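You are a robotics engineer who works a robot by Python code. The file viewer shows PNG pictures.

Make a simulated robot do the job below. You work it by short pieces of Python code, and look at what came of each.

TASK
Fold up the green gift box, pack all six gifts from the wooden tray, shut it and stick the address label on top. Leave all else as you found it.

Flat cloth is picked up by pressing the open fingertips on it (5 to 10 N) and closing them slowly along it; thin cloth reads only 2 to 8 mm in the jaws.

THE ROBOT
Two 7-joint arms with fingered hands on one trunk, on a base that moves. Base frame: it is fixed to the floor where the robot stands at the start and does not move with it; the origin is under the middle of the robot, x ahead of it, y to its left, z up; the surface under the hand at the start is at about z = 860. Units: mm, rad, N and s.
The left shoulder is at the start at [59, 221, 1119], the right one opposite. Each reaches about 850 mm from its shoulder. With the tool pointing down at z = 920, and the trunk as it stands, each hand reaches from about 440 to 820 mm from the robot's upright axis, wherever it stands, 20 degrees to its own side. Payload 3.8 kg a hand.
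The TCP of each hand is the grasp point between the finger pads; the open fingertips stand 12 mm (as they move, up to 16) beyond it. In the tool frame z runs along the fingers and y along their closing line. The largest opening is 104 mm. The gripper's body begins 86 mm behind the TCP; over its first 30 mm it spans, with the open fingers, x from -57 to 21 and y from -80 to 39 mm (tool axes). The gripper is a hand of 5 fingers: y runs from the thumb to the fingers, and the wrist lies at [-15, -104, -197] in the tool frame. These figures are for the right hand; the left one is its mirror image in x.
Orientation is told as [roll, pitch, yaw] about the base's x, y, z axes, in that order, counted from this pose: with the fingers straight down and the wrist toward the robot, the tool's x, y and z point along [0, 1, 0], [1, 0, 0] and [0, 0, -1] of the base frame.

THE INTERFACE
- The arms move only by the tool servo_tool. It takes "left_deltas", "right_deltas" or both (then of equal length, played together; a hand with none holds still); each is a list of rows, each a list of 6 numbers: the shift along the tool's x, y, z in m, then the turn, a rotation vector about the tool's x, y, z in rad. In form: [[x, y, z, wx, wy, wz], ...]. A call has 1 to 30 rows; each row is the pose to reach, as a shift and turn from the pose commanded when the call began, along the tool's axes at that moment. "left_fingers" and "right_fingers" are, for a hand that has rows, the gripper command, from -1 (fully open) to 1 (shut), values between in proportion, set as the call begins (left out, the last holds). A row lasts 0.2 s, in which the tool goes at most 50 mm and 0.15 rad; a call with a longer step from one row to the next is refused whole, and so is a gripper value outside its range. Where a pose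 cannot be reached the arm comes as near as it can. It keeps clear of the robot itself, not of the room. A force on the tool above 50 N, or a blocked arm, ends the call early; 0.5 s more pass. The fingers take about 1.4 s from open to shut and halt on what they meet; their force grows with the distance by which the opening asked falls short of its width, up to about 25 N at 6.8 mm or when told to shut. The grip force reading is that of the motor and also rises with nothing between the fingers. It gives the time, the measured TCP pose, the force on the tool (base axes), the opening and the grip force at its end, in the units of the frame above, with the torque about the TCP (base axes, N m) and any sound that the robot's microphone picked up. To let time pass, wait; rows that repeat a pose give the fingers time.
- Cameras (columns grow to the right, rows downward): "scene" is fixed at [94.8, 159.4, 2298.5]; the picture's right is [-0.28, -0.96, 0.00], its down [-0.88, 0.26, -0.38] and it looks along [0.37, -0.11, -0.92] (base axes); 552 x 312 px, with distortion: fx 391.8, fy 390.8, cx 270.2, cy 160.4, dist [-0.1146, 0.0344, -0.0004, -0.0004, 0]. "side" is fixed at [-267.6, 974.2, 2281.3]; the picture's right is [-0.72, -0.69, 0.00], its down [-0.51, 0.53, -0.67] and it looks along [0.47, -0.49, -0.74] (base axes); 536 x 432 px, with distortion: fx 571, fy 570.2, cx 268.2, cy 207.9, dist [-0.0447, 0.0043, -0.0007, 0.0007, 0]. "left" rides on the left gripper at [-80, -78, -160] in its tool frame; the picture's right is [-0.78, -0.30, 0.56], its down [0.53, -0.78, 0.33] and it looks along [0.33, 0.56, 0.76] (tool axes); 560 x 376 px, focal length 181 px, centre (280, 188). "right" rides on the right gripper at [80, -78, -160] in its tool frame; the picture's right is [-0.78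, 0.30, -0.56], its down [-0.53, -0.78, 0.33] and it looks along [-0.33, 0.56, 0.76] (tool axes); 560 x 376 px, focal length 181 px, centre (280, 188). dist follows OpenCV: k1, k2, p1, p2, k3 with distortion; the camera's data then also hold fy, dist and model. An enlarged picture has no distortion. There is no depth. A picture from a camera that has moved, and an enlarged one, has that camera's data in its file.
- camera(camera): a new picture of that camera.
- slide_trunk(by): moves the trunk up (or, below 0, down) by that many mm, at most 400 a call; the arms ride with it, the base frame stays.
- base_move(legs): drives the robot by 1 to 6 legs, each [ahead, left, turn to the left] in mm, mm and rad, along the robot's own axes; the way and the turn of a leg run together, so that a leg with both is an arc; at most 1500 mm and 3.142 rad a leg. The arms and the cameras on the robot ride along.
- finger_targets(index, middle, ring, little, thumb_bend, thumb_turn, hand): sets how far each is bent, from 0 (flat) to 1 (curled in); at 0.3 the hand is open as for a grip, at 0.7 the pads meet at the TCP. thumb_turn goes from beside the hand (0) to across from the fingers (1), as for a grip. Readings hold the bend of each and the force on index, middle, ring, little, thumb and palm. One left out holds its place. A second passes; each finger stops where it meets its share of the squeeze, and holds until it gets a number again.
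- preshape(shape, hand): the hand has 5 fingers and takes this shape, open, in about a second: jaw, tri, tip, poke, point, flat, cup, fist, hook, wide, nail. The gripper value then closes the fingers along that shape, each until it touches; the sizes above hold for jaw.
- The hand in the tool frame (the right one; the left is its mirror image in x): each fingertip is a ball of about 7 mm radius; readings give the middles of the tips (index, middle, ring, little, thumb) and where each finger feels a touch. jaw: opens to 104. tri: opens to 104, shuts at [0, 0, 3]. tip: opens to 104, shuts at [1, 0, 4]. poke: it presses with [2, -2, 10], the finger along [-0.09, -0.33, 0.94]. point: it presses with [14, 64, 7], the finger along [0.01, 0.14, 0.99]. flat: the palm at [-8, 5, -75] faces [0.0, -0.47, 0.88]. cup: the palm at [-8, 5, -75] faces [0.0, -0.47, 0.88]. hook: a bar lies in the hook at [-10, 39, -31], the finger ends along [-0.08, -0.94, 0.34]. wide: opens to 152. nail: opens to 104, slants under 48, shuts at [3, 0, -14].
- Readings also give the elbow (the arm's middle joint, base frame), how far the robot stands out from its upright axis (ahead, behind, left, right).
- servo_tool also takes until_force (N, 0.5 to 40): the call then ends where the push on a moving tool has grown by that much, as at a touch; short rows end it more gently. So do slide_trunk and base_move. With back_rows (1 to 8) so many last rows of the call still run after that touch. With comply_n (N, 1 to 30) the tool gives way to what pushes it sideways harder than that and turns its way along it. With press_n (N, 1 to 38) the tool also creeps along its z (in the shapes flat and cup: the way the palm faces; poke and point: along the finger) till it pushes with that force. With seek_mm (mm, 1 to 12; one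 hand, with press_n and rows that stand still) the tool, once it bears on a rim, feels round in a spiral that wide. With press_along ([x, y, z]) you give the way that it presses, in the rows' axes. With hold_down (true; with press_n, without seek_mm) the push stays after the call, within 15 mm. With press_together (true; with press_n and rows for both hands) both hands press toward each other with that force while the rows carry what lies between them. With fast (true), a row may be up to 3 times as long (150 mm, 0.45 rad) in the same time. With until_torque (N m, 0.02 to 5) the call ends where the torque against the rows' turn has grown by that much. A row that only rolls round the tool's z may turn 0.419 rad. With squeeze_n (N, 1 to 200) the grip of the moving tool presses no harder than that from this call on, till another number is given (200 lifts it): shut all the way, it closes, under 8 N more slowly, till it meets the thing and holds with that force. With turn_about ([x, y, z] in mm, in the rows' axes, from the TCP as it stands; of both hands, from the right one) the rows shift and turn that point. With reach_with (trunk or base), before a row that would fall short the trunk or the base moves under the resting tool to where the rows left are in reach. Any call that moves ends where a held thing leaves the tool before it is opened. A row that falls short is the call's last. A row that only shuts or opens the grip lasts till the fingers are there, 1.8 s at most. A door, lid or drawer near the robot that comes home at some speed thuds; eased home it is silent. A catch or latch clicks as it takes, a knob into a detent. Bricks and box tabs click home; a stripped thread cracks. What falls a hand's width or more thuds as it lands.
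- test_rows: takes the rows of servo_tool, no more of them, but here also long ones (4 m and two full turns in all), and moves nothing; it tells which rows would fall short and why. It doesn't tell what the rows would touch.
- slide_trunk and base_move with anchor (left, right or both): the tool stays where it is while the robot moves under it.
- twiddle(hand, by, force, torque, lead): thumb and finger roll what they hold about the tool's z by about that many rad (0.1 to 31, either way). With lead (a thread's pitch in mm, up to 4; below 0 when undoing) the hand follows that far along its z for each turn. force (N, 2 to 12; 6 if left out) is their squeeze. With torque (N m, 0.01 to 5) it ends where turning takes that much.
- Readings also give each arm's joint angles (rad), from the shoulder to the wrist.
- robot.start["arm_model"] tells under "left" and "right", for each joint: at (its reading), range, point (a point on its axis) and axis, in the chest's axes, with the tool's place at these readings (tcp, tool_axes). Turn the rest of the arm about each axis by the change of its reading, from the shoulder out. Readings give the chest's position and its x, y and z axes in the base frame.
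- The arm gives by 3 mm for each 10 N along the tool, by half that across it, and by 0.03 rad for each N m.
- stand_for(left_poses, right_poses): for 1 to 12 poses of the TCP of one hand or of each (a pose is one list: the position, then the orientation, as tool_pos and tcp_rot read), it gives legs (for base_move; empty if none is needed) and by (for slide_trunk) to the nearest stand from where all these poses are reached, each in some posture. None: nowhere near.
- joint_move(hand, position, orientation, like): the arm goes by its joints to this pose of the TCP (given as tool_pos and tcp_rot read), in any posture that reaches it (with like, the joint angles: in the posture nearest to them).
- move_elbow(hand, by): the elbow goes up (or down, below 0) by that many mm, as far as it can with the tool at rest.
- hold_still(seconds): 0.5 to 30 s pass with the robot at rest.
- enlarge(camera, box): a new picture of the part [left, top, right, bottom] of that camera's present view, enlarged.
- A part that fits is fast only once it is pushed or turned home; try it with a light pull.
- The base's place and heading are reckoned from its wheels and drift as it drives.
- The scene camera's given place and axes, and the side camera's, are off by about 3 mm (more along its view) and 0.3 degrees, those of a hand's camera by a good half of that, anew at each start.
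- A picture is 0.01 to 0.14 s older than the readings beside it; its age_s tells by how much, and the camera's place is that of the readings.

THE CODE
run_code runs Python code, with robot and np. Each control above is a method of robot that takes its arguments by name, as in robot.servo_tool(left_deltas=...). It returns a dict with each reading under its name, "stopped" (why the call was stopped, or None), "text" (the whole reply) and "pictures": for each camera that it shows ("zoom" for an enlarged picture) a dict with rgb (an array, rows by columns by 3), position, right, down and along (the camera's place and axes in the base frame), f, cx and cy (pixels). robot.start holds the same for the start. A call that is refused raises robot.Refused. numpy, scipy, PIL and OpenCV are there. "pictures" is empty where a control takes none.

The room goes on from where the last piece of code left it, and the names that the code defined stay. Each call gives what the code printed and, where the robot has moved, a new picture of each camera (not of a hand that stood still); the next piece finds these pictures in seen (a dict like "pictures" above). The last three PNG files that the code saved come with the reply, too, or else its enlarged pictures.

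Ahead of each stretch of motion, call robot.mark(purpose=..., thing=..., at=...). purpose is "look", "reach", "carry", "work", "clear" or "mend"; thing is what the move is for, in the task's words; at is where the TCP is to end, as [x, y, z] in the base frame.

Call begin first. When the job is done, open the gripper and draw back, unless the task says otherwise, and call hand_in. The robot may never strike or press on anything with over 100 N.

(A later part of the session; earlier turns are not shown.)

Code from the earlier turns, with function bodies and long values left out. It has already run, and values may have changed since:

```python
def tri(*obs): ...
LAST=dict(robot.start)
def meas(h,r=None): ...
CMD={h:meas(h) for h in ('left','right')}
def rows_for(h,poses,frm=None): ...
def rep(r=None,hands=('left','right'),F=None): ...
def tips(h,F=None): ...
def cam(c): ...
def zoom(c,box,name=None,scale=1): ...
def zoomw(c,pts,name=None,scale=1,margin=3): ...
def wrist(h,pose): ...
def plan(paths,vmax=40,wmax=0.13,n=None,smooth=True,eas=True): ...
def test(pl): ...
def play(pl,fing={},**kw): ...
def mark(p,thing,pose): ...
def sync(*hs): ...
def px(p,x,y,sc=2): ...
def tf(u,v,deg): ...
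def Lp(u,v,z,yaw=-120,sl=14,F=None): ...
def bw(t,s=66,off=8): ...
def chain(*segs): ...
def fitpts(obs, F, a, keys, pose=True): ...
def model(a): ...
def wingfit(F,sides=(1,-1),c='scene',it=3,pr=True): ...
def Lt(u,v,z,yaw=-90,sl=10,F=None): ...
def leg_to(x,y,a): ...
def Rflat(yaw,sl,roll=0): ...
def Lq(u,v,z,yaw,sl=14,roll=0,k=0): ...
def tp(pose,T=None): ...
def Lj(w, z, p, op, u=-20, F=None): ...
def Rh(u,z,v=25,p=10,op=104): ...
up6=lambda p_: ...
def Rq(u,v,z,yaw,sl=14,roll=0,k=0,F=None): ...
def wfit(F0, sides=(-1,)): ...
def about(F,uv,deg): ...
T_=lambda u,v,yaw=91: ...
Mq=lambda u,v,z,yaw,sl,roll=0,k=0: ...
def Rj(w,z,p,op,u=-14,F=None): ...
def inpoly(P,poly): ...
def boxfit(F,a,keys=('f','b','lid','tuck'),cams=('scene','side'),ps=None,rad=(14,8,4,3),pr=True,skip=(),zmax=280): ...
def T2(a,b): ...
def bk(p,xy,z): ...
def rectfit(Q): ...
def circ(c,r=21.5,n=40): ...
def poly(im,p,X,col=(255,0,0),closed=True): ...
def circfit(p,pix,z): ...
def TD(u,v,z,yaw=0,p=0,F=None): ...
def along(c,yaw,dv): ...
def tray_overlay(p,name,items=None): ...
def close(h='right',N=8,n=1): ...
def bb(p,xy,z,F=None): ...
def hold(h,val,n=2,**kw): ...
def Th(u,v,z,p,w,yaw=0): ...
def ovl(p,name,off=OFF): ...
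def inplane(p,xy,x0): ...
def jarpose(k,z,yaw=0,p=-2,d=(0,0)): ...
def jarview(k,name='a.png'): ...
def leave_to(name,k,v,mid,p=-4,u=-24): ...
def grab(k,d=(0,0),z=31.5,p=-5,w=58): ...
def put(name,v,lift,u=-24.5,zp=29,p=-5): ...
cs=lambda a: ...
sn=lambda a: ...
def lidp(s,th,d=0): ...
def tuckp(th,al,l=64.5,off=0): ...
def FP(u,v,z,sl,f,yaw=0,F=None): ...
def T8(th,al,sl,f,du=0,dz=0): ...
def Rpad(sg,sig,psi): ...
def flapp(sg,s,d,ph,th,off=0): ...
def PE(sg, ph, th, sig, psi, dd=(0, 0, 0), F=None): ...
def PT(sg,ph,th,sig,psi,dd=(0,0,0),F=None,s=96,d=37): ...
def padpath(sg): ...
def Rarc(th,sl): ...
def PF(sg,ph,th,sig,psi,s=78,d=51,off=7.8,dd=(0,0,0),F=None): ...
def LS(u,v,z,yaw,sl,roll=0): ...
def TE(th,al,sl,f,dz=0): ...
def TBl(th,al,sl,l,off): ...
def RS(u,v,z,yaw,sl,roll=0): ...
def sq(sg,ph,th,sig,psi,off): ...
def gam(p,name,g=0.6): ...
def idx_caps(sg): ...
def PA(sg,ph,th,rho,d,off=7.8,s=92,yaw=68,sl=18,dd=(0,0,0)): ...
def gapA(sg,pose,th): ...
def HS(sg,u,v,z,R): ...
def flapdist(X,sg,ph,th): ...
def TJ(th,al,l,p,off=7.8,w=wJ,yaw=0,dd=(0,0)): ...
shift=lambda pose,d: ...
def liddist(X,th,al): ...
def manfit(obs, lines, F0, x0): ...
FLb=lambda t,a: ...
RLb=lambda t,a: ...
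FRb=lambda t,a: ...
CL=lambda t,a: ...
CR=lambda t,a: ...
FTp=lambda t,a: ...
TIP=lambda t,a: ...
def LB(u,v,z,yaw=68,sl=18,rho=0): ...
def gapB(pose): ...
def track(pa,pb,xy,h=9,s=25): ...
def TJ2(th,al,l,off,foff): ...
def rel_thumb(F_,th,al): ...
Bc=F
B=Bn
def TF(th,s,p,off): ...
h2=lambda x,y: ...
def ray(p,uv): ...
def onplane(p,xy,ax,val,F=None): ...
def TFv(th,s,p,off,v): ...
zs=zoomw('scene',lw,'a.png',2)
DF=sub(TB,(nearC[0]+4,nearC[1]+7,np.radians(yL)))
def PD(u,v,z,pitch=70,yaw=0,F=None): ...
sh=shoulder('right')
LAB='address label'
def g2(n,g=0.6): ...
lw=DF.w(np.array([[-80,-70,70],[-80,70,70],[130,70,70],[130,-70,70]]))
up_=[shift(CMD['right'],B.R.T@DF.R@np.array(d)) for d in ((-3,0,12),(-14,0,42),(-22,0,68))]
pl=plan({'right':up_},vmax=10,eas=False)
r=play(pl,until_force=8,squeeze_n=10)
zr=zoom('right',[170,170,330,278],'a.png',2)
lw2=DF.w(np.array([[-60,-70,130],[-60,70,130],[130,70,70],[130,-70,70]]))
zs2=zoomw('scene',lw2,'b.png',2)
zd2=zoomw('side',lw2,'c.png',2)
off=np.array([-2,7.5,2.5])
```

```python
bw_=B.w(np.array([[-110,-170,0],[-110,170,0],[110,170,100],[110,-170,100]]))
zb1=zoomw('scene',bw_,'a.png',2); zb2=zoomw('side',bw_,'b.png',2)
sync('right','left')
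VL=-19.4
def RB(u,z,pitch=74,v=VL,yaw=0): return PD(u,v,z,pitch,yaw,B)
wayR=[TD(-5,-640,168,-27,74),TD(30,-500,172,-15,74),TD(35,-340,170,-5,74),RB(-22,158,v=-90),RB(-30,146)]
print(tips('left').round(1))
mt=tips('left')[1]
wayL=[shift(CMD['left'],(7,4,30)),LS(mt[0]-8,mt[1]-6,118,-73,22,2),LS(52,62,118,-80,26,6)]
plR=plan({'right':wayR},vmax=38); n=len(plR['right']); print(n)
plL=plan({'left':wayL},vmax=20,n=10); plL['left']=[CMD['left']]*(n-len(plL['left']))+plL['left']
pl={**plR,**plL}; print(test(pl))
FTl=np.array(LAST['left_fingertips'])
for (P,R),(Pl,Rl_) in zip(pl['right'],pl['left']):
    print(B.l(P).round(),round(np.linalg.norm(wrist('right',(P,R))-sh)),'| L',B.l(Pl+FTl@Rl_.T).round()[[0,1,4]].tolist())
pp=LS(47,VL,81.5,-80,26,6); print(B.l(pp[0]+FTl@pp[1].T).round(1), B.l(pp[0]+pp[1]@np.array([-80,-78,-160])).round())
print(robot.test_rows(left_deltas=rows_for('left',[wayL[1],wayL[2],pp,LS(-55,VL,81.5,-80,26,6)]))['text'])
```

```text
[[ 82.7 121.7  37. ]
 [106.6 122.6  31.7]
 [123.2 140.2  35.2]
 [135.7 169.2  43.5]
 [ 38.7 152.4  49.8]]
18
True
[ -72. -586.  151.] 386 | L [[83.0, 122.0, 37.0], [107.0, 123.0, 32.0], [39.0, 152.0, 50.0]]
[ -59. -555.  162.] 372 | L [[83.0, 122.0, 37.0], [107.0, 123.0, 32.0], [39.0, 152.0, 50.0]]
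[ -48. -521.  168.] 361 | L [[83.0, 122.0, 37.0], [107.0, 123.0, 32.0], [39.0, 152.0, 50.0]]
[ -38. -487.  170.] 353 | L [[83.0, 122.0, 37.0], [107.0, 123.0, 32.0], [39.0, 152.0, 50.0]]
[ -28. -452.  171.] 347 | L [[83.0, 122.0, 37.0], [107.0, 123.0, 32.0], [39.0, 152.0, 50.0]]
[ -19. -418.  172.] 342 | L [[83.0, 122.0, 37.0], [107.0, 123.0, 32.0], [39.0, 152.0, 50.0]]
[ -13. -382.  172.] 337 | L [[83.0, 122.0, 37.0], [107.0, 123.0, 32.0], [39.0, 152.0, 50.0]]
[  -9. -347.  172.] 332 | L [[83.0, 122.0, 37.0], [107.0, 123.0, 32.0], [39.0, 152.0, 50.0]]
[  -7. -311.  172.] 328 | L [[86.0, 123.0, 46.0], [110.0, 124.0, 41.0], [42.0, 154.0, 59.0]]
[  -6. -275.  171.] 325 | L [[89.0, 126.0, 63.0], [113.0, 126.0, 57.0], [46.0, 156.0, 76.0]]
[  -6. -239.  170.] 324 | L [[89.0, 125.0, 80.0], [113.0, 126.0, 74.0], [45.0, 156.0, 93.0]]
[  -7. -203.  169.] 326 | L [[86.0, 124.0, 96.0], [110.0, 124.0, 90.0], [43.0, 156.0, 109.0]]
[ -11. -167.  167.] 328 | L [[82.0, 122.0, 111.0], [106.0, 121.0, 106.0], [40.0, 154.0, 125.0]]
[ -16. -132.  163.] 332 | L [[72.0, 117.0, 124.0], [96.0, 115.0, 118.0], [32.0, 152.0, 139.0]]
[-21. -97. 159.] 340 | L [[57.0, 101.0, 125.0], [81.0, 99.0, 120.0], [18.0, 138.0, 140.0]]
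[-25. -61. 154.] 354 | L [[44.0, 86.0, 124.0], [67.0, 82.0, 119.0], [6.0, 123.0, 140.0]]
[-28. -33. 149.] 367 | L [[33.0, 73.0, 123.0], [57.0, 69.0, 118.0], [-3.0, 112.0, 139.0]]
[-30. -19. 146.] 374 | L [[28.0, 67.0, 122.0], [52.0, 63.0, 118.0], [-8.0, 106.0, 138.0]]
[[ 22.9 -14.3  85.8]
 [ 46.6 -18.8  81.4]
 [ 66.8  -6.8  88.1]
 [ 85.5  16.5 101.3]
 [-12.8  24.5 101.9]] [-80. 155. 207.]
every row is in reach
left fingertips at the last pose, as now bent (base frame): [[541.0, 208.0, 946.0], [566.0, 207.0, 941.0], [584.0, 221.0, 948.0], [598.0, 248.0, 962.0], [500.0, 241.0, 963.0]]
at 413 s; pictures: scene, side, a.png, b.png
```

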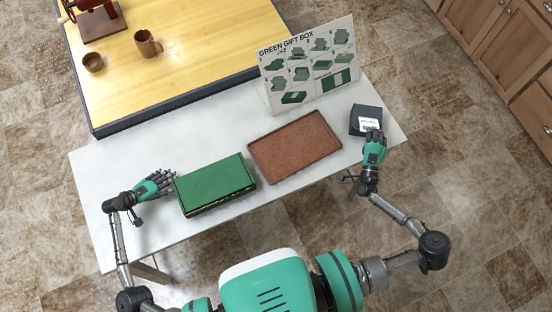

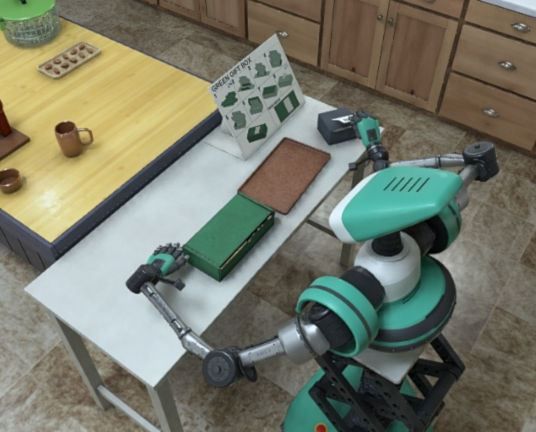

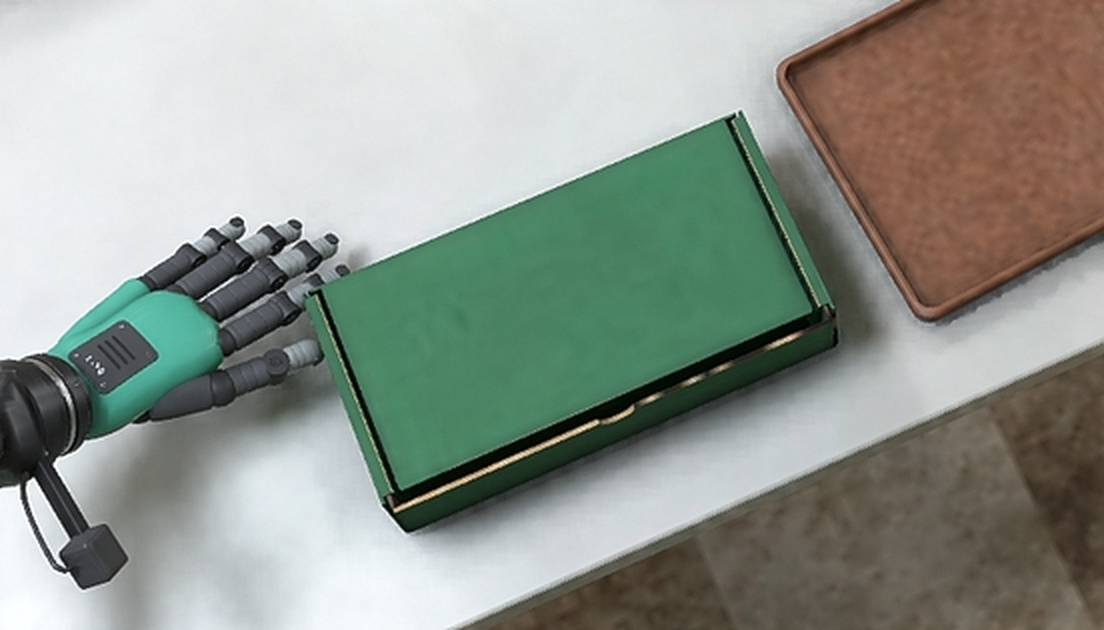

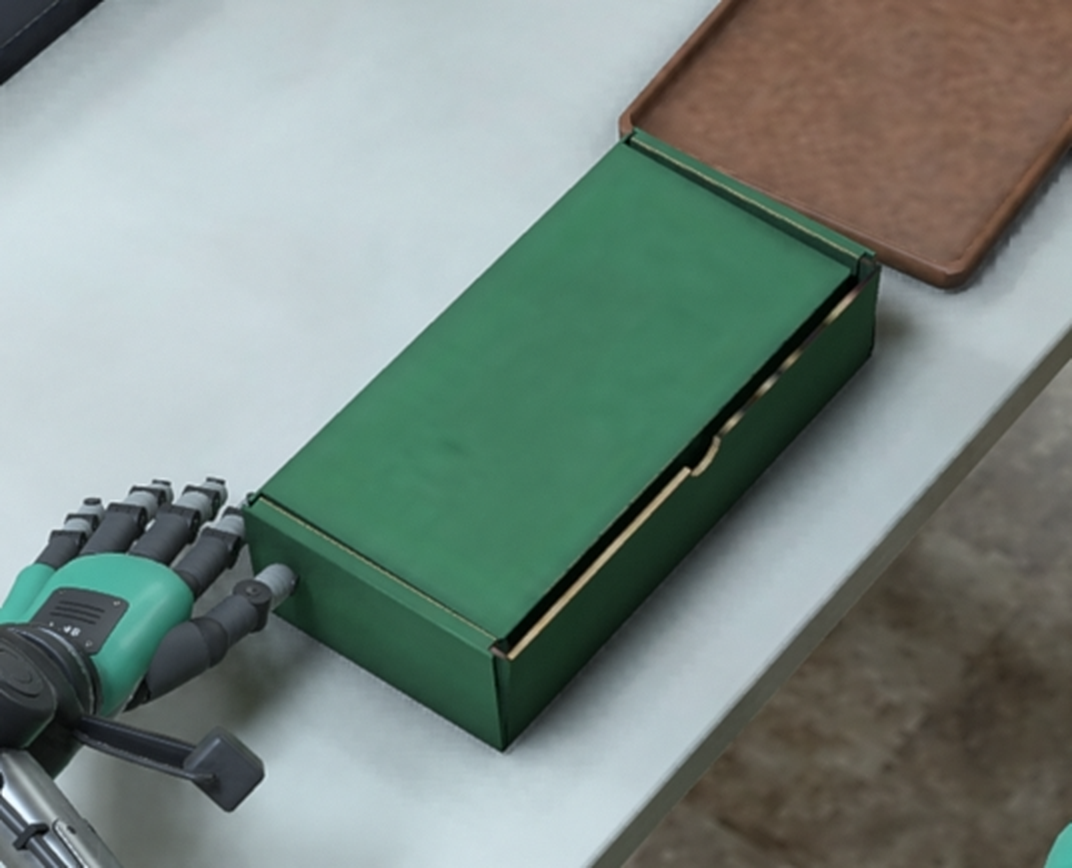

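```python
wayR=[TD(-5,-640,168,-27,74),TD(30,-500,172,-15,74),TD(35,-340,172,-5,74),RB(-22,161,v=-90),RB(-30,149)]
wayL=[shift(CMD['left'],(7,6,30)),LS(mt[0]-6,mt[1]-2,118,-73,22,2),LS(52,62,118,-80,26,6)]
plR=plan({'right':wayR},vmax=38); n=len(plR['right'])
plL=plan({'left':wayL},vmax=20,n=10); plL['left']=[CMD['left']]*(n-len(plL['left']))+plL['left']
pl={**plR,**plL}; assert test(pl)
mark('carry',LAB,pl['right'][-1])
r=play(pl); rep(r); print(tips('right').round(1)); print(tips('left').round(1))
bw2=B.w(np.array([[-90,-110,75],[-90,90,75],[90,90,130],[90,-110,130],[-60,-20,170]]))
zb1=zoomw('scene',bw2,'a.png',2); zb2=zoomw('side',bw2,'b.png',2)
pR=gam(cam('right'),'c.png',0.7)
```

```text
t=417.1 stopped=None | left joints allow a turn about the tool's z of: [1.92, -3.84] | right joints allow a turn about the tool's z of: [2.094, -2.443]
  left box [ 29.7 165.9  94.5] err [-0.   0.1  0.3] 0.3 F [0.  0.3 0.5] w 0.0 ff [0.1, 0.0, 0.0, 0.0, 0.0, 0.0] q [ 1.14  0.74 -0.53  1.45  1.53 -1.59 -0.93]
  right box [-28.8 -21.6 149.1] err [ 1.2 -2.2  0.1] 0.3 F [ 0.3 -1.   0.1] w 0.0 ff [5.0, 3.3, 0.0, 0.1, 7.9, 0.1] q [ 1.36  0.46 -1.71  2.06 -0.82 -1.6   1.67]
[[-23.9 -15.1 151.9]
 [-24.2 -32.7 152.3]
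 [-28.7 -48.6 153.4]
 [-40.8 -65.  153.7]
 [-28.3 -22.3 142.3]]
[[ 27.5  67.3 122.7]
 [ 51.2  62.6 118.3]
 [ 71.4  74.6 125. ]
 [ 90.2  97.8 138.2]
 [ -8.1 106.2 138.8]]
at 417 s; pictures: scene, right, left, side, a.png, b.png, c.png
```

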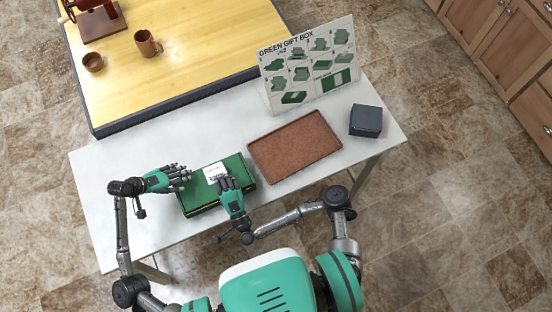

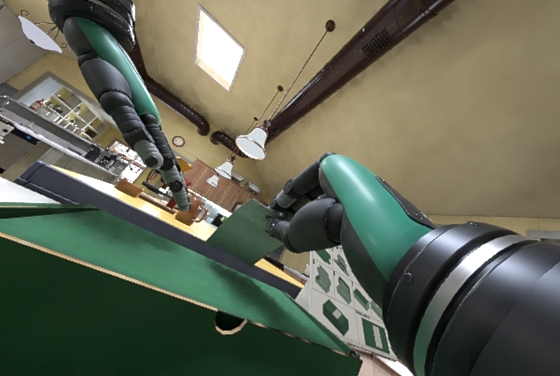

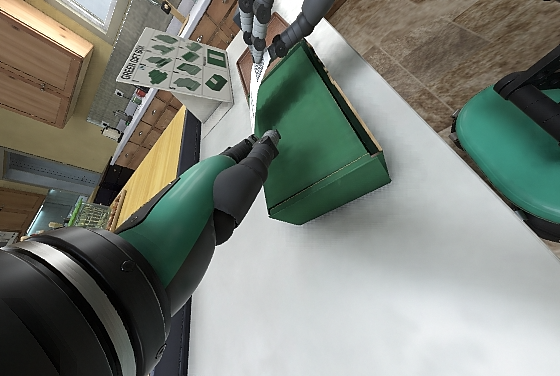

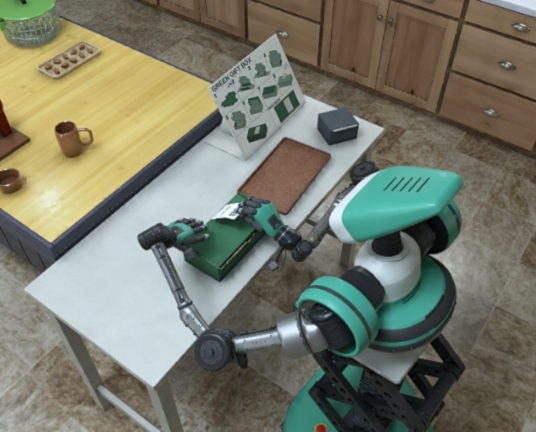

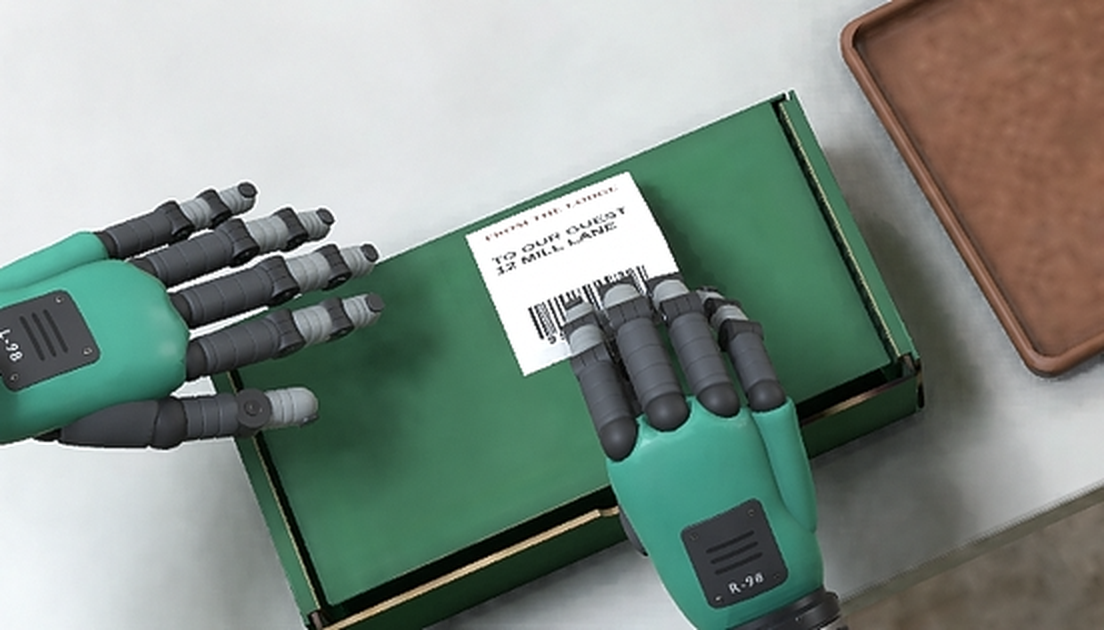

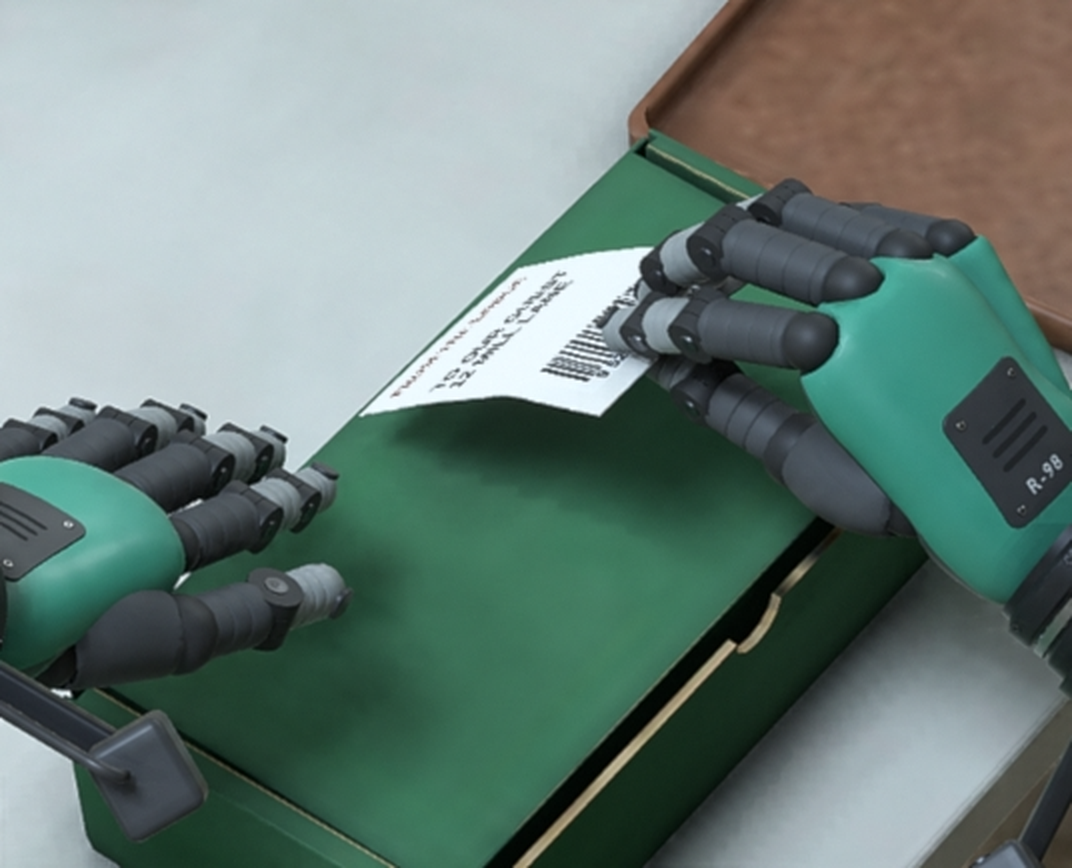

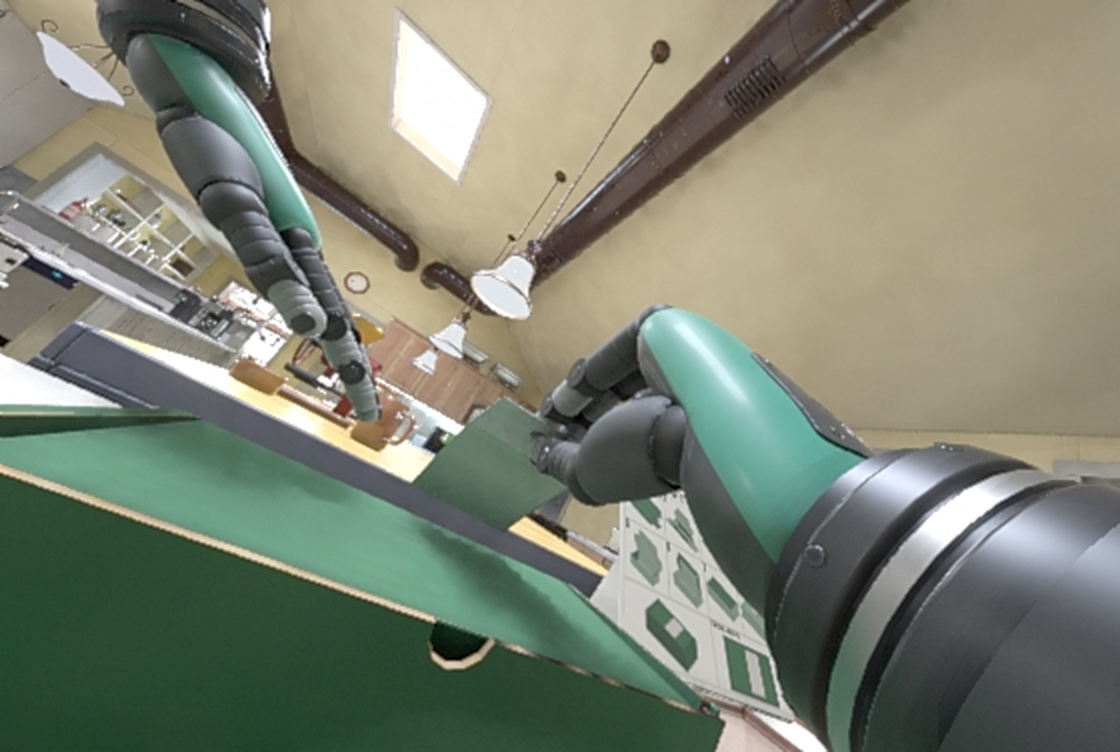

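```python
for nm,a_,b_ in (('FL',(466,235),(361,416)),('FR',(629,171),(517,268)),('NL',(524,376),(599,416)),('lidRR',(773,103),(632,152)),('notchL',(601,512),(735,645)),('notchR',(None),None),('Lmid',(366,256),(272,447))):
    if a_ is None: continue
    X,res=tri(px(zb1,*a_),px(zb2,*b_)); print(nm,Bc.l(X).round(1),res)
for nm,xy,z in (('lidRR',(773,103),74.5),('lidFL',(331,603),70.5),('lidFR',(893,360),70.5),('backedge',(420,245),74.5),('floorFR',(922,408),0),('wallRR',(794,91),77)):
    print(nm,bb(zb1,xy,z,Bc))
print('hand cam: FL',onplane(pR,(412,481),1,17),'FR',onplane(pR,(506,530),1,-59),'lid back edge',onplane(pR,(405,513),0,71),onplane(pR,(200,419),0,71),onplane(pR,(567,585),0,71),'notch',onplane(pR,(433,622),0,-80),onplane(pR,(494,641),0,-80))
zr=zoom('right',[190,185,320,275],'a.png',2); g2('a.png')
zl=zoom('left',[215,20,340,150],'b.png',2)
```

```text
FL [56.7 17.3 90.7] [0.4 0.4]
FR [ 56.9 -59.1  88.5] [0.3 0.3]
NL [-38.3  17.4 153.6] [0.1 0.1]
lidRR [  68.7 -131.7   71.3] [0.7 0.7]
notchL [-78.7  10.1  71.4] [0. 0.]
Lmid [ 53.2  59.5 118.6] [0.6 0.6]
lidRR [  66.6 -131.5   74.5]
lidFL [-68.  129.6  70.5]
lidFR [ -67.2 -132.1   70.5]
backedge [68.3 37.8 74.5]
floorFR [ -70.4 -142.1    0. ]
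wallRR [  67.  -142.2   77. ]
hand cam: FL [65.5 17.  94.8] FR [ 59.9 -59.   93.2] lid back edge [71.   8.8 74.3] [ 71.  135.7  75.2] [  71.  -134.1   74.9] notch [-80.   11.2  74.2] [-80.  -10.9  74.9]
at 417 s; pictures: a.png, b.png
```

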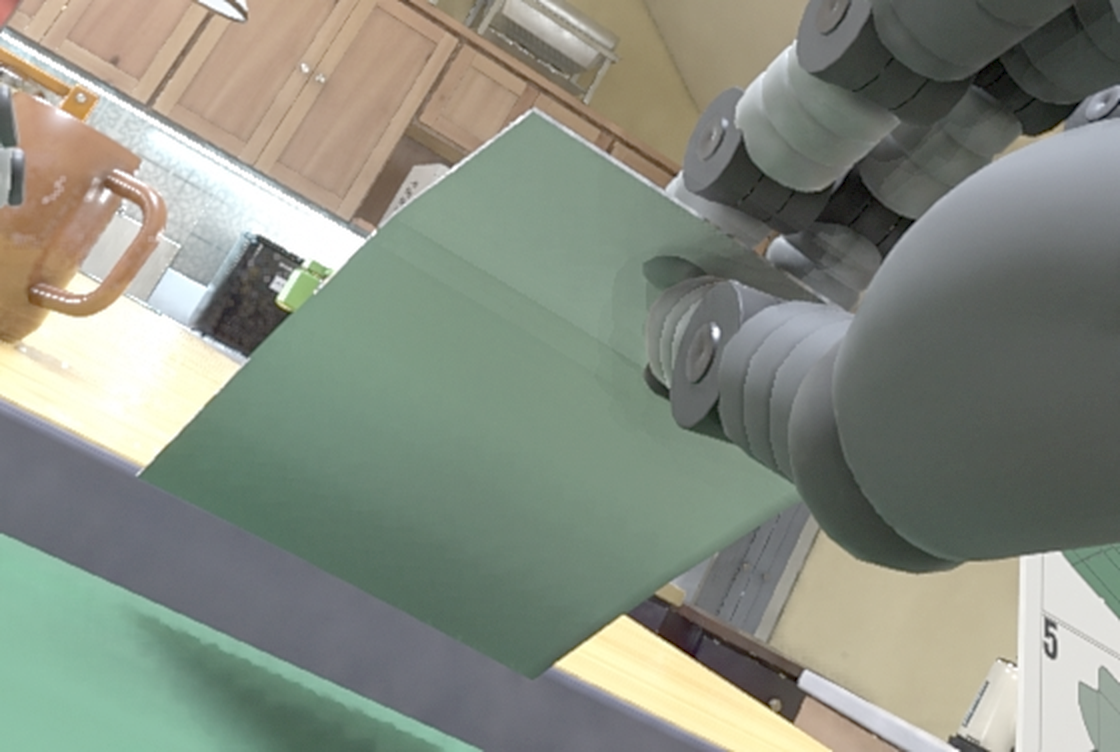

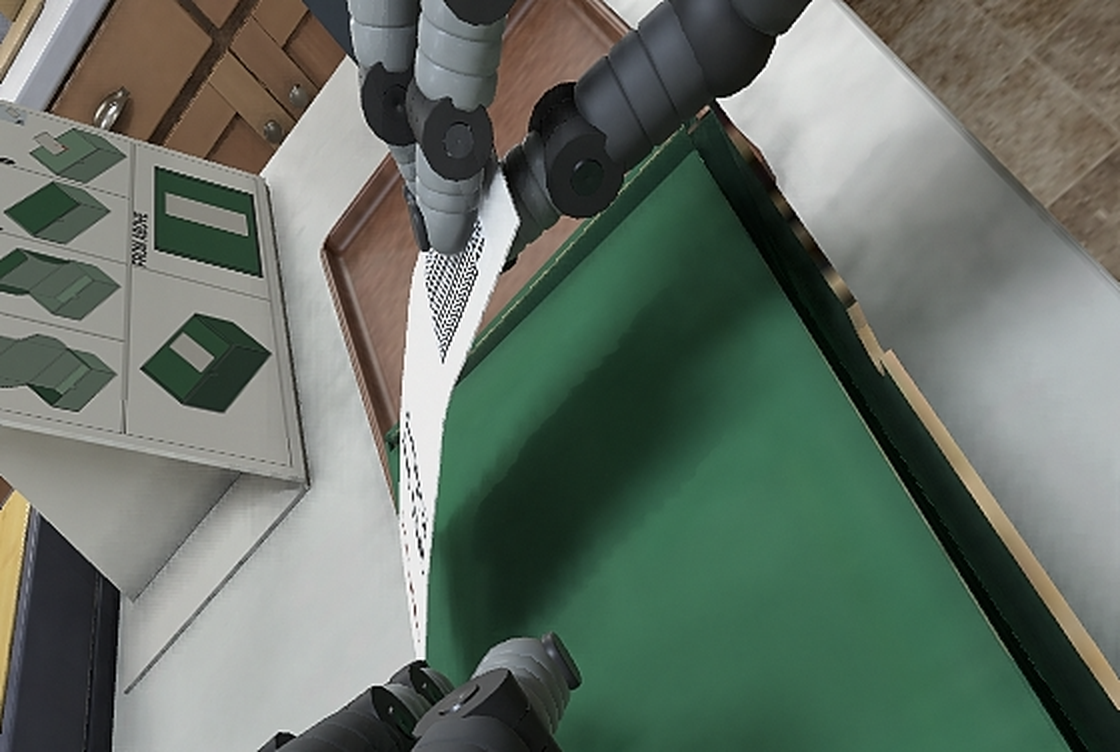

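```python
Pt=B.l(meas('right')[0])
for xy in ((510,268),(555,215),(600,213),(632,168),(690,120),(750,82),(778,35),(810,5)):
    print(xy,(onplane(zl,xy,1,-22)-Pt).round(1))
print('index tip',(onplane(zl,(448,225),1,-15)-Pt).round(1),(tips('right')[0]-Pt).round(1))
for xy in ((519,222),(490,295),(452,395),(437,480),(430,570),(427,660)): print('label',onplane(zl,xy,1,16))
print('notch',onplane(zl,(893,350),1,11),'lid front',onplane(zl,(880,435),2,70.5))
pL=cam('left'); zl2=zoom('left',[240,0,350,80],'a.png',2)
```

```text
(510, 268) [ -0.3  -0.4 -15.5]
(555, 215) [-14.6  -0.4 -14.9]
(600, 213) [-22.1  -0.4 -21.8]
(632, 168) [-32.5  -0.4 -20.2]
(690, 120) [-46.7  -0.4 -22.1]
(750, 82) [-59.8  -0.4 -25.7]
(778, 35) [-68.1  -0.4 -23.3]
(810, 5) [-75.4  -0.4 -23.8]
index tip [2.2 6.6 2.8] [5.  6.5 2.8]
label [-42.7  16.  154.1]
label [-30.   16.  148.9]
label [-10.7  16.  140.7]
label [  5.4  16.  129.9]
label [ 23.6  16.  115.1]
label [44.3 16.  96.9]
notch [-85.5  11.   73.5] lid front [-74.4  27.6  70.5]
at 417 s; pictures: a.png
```

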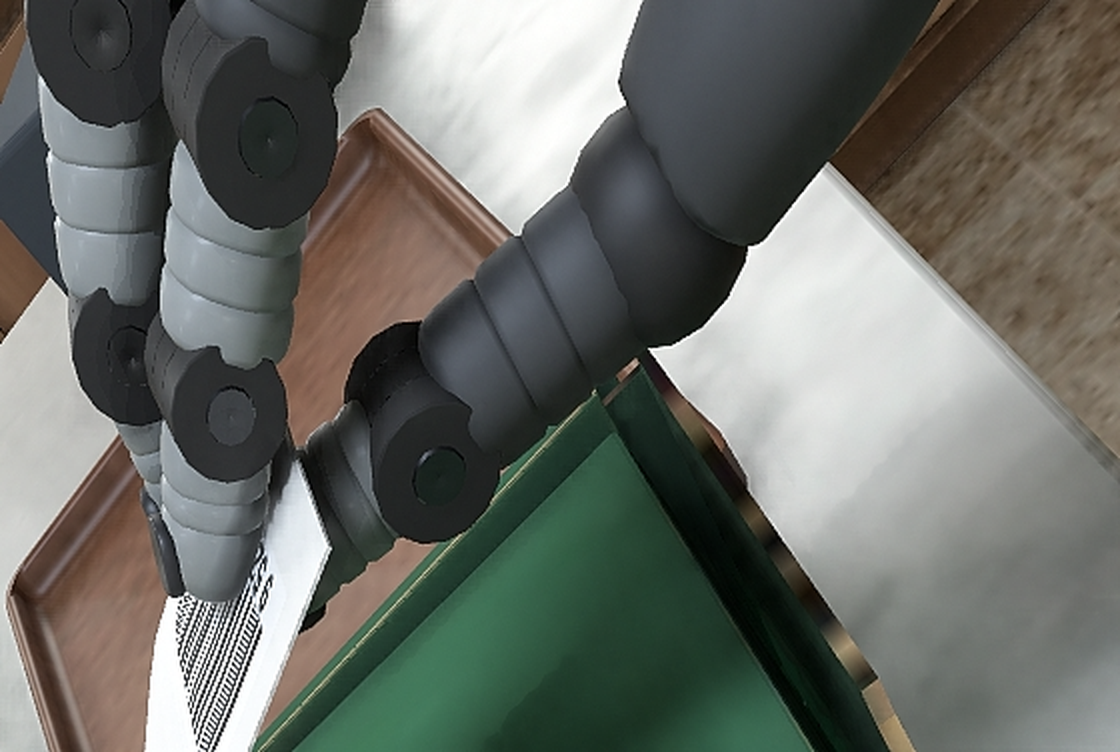

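```python
sync('right','left')
vr=-21.3
wayR=[RB(-27.8,132,v=vr),RB(-32,124,v=vr),RB(-35.4,117,v=vr),RB(-37.6,110,v=vr)]
plR=plan({'right':wayR},vmax=7.5); nR=len(plR['right'])
plL=plan({'left':[LS(48,25,110,-80,26,6),LS(45.5,-18,94,-80,26,6)]},vmax=22); nL=len(plL['left'])
n=nR+nL-2
pl={'right':plR['right']+[plR['right'][-1]]*(n-nR),'left':[CMD['left']]*(n-nL)+plL['left']}
print(nR,nL,test(pl))
mark('carry',LAB,pl['right'][-1])
r=play(pl); rep(r); print(tips('left').round(1))
zb1=zoomw('scene',bw2,'a.png',2); zb2=zoomw('side',bw2,'b.png',2)
zr=zoom('right',[170,170,330,278],'c.png',2); g2('c.png')
```

```text
7 6 True
t=419.7 stopped=None | left joints allow a turn about the tool's z of: [2.094, -2.094] | right joints allow a turn about the tool's z of: [2.269, -2.618]
  left box [22.9 85.9 69.3] err [-0.3  0.2 -0.9] 0.1 F [-0.4  0.2  0.3] w 0.0 ff [0.0, 0.0, 0.0, 0.1, 0.0, 0.0] q [ 1.12  0.62 -0.61  1.53  1.42 -1.49 -0.79]
  right box [-37.3 -19.6 108.5] err [ 0.3  1.7 -1.5] 0.1 F [0.7 0.9 1.4] w 0.0 ff [5.1, 3.3, 0.0, 0.1, 7.9, 0.1] q [ 1.3   0.44 -1.78  2.   -0.9  -1.64  1.73]
[[ 21.3 -12.8  97.3]
 [ 45.  -17.2  92.9]
 [ 65.2  -5.2  99.7]
 [ 83.8  18.1 112.9]
 [-14.5  25.9 113.4]]
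at 420 s; pictures: scene, right, left, side, a.png, b.png, c.png
```

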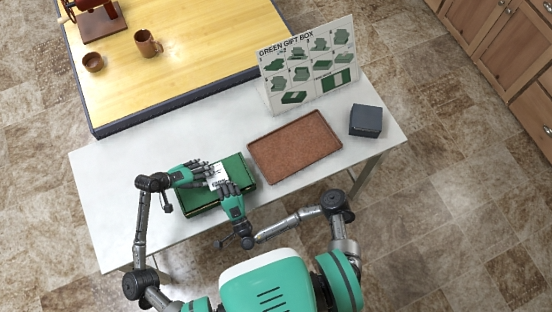

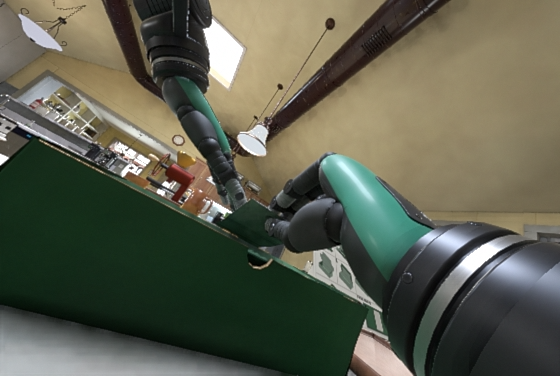

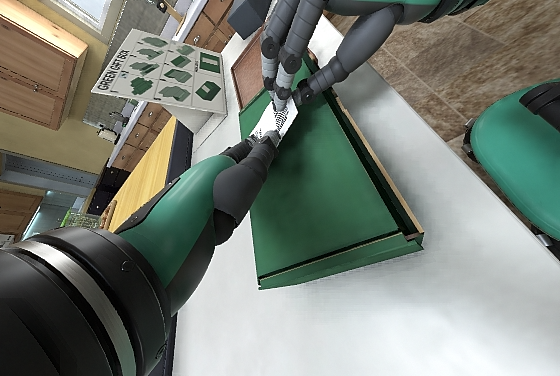

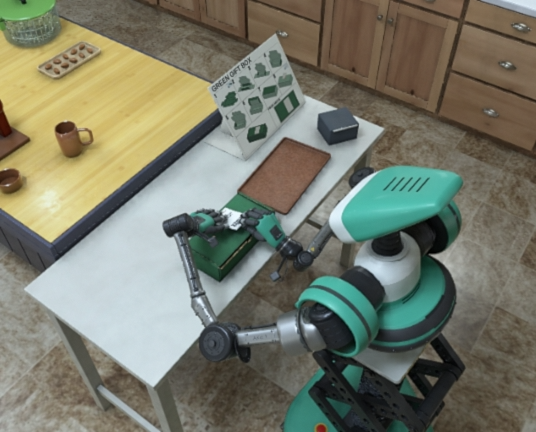

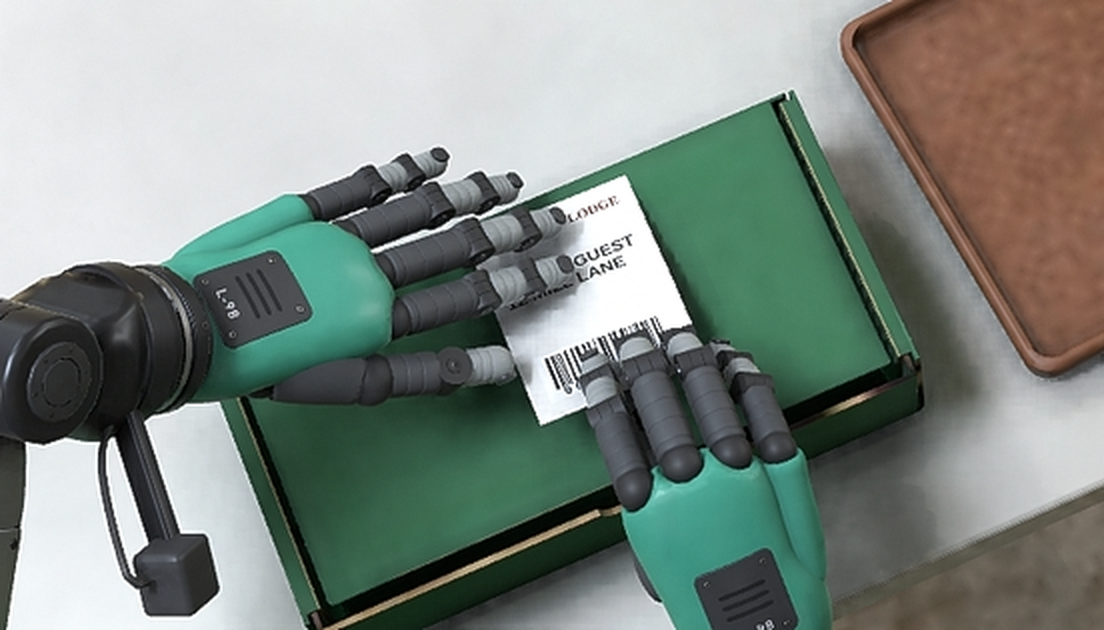

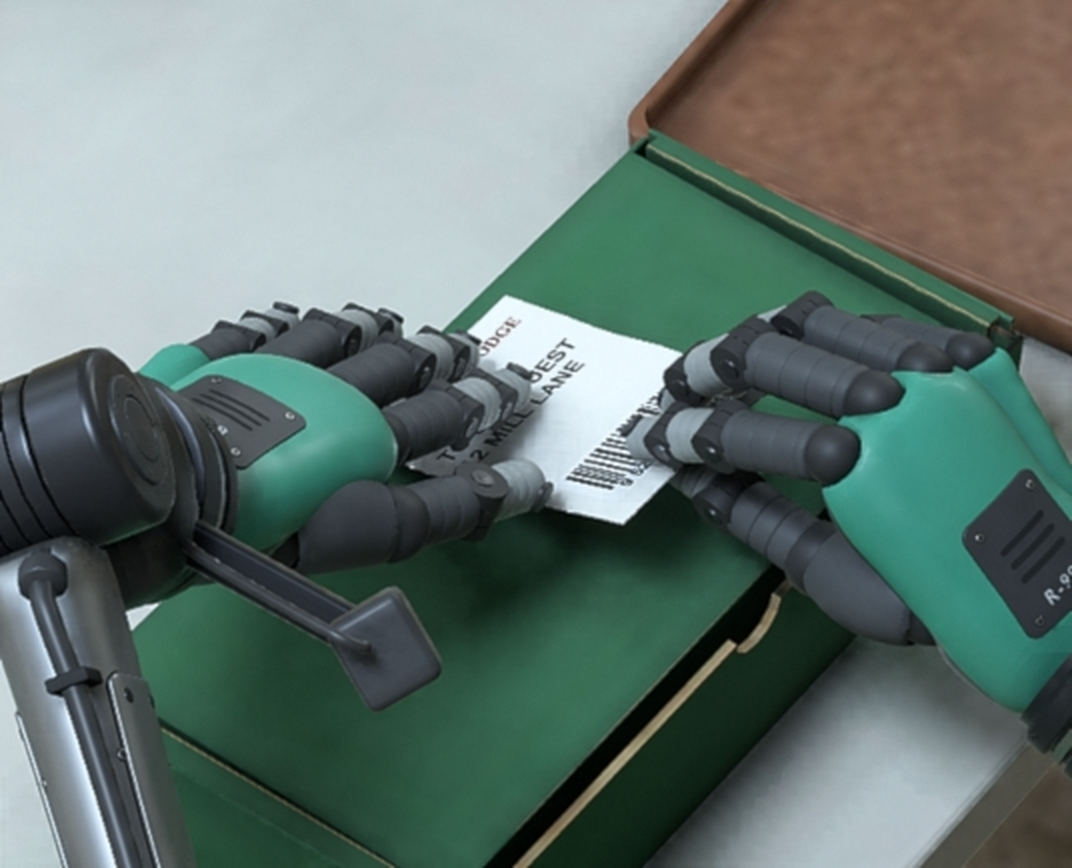

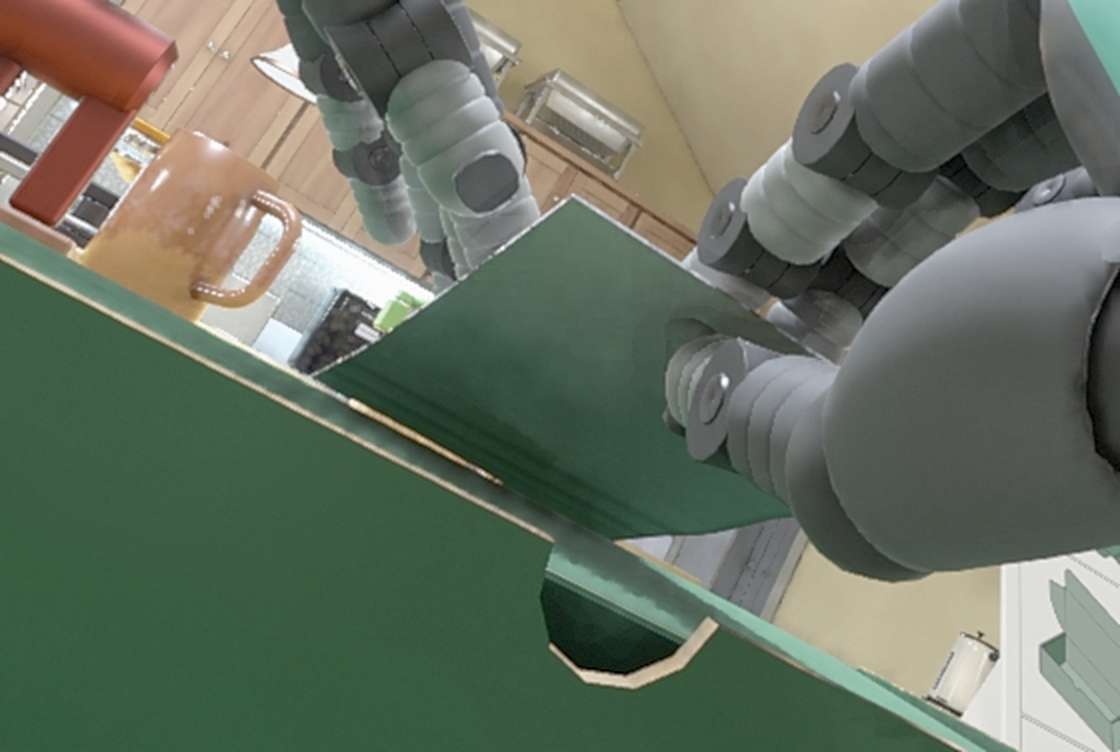

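```python
for nm,a_,b_ in (('FR',(626,175),(505,296)),('NL',(541,425),(623,524)),('Lmid',(556,217),(468,347)),('Lidx',(563,265),(518,379))):
    X,res=tri(px(zb1,*a_),px(zb2,*b_)); print(nm,Bc.l(X).round(1),res)
for xy in ((575,196),(500,255),(430,303),(380,343),(315,377)): print('L edge',onplane(zr,xy,1,18.5))
for xy in ((790,516),(720,528),(665,536),(617,540)): print('R edge',onplane(zr,xy,1,-57.5))
print('lid back',onplane(zr,(300,376),0,71),onplane(zr,(500,486),0,71),onplane(zr,(690,580),0,71))
```

```text
FR [ 62.  -58.   73.6] [0.1 0.1]
NL [-46.2  19.  112.7] [0.1 0.1]
Lmid [ 47.  -21.8  92.9] [0.7 0.7]
Lidx [ 22.3 -16.2  99.4] [0.4 0.4]
L edge [-48.1  18.5 113.9]
L edge [-26.5  18.5 105. ]
L edge [ 0.7 18.5 96.3]
L edge [21.3 18.5 87.8]
L edge [65.2 18.5 77.6]
R edge [ -4.3 -57.5  94.2]
R edge [ 19.  -57.5  87.6]
R edge [ 40.4 -57.5  81.8]
R edge [ 62.3 -57.5  76.6]
lid back [71.  20.4 76.4] [ 71.  -29.9  75.3] [ 71.  -82.7  76.1]
at 420 s; pictures: none, as the robot has not moved
```

```python
Lc=CMD['left']; Rc=CMD['right']
pl={'left':[shift(Lc,d) for d in ((2,0,-3),(3.5,0,-7),(3.5,0,-10),(3.5,0,-13),(3.5,0,-15.5),(3.5,0,-18),(3.5,0,-20))],
    'right':[shift(Rc,(-2.5,-0.5,0))]+[shift(Rc,(-3,-0.7,0))]*6}
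mark('work',LAB,pl['left'][-1])
r=play(pl,until_force=8); rep(r); print(tips('left').round(1),LAST['left_touch'])
zb1=zoomw('scene',bw2,'a.png',2); zb2=zoomw('side',bw2,'b.png',2)
zr=zoom('right',[170,170,330,278],'c.png',2); g2('c.png')
```

```text
t=421.7 stopped=None | left joints allow a turn about the tool's z of: [2.094, -3.665] | right joints allow a turn about the tool's z of: [2.269, -2.618]
  left box [27.1 85.9 52. ] err [0.3 0.2 1.8] 0.8 F [1.  0.3 3. ] w 0.0 ff [0.3, 3.2, 0.0, 0.1, 0.1, 0.1] q [ 1.09  0.63 -0.63  1.51  1.43 -1.45 -0.83]
  right box [-39.1 -20.3 108.4] err [ 1.5  1.7 -1.6] 0.3 F [ 2.2  0.1 -1.5] w 0.0 ff [4.5, 3.6, 0.0, 0.1, 8.0, 0.0] q [ 1.3   0.44 -1.78  2.   -0.91 -1.64  1.73]
[[ 25.5 -12.4  81.4]
 [ 49.6 -19.3  79.1]
 [ 69.3  -4.7  83.7]
 [ 87.9  18.8  96.7]
 [-10.4  26.5  96.8]] [[-13.2, 97.4, -19.7], [9.7, 106.8, -16.3], None, None, None]
at 422 s; pictures: scene, left, side, a.png, b.png, c.png
```

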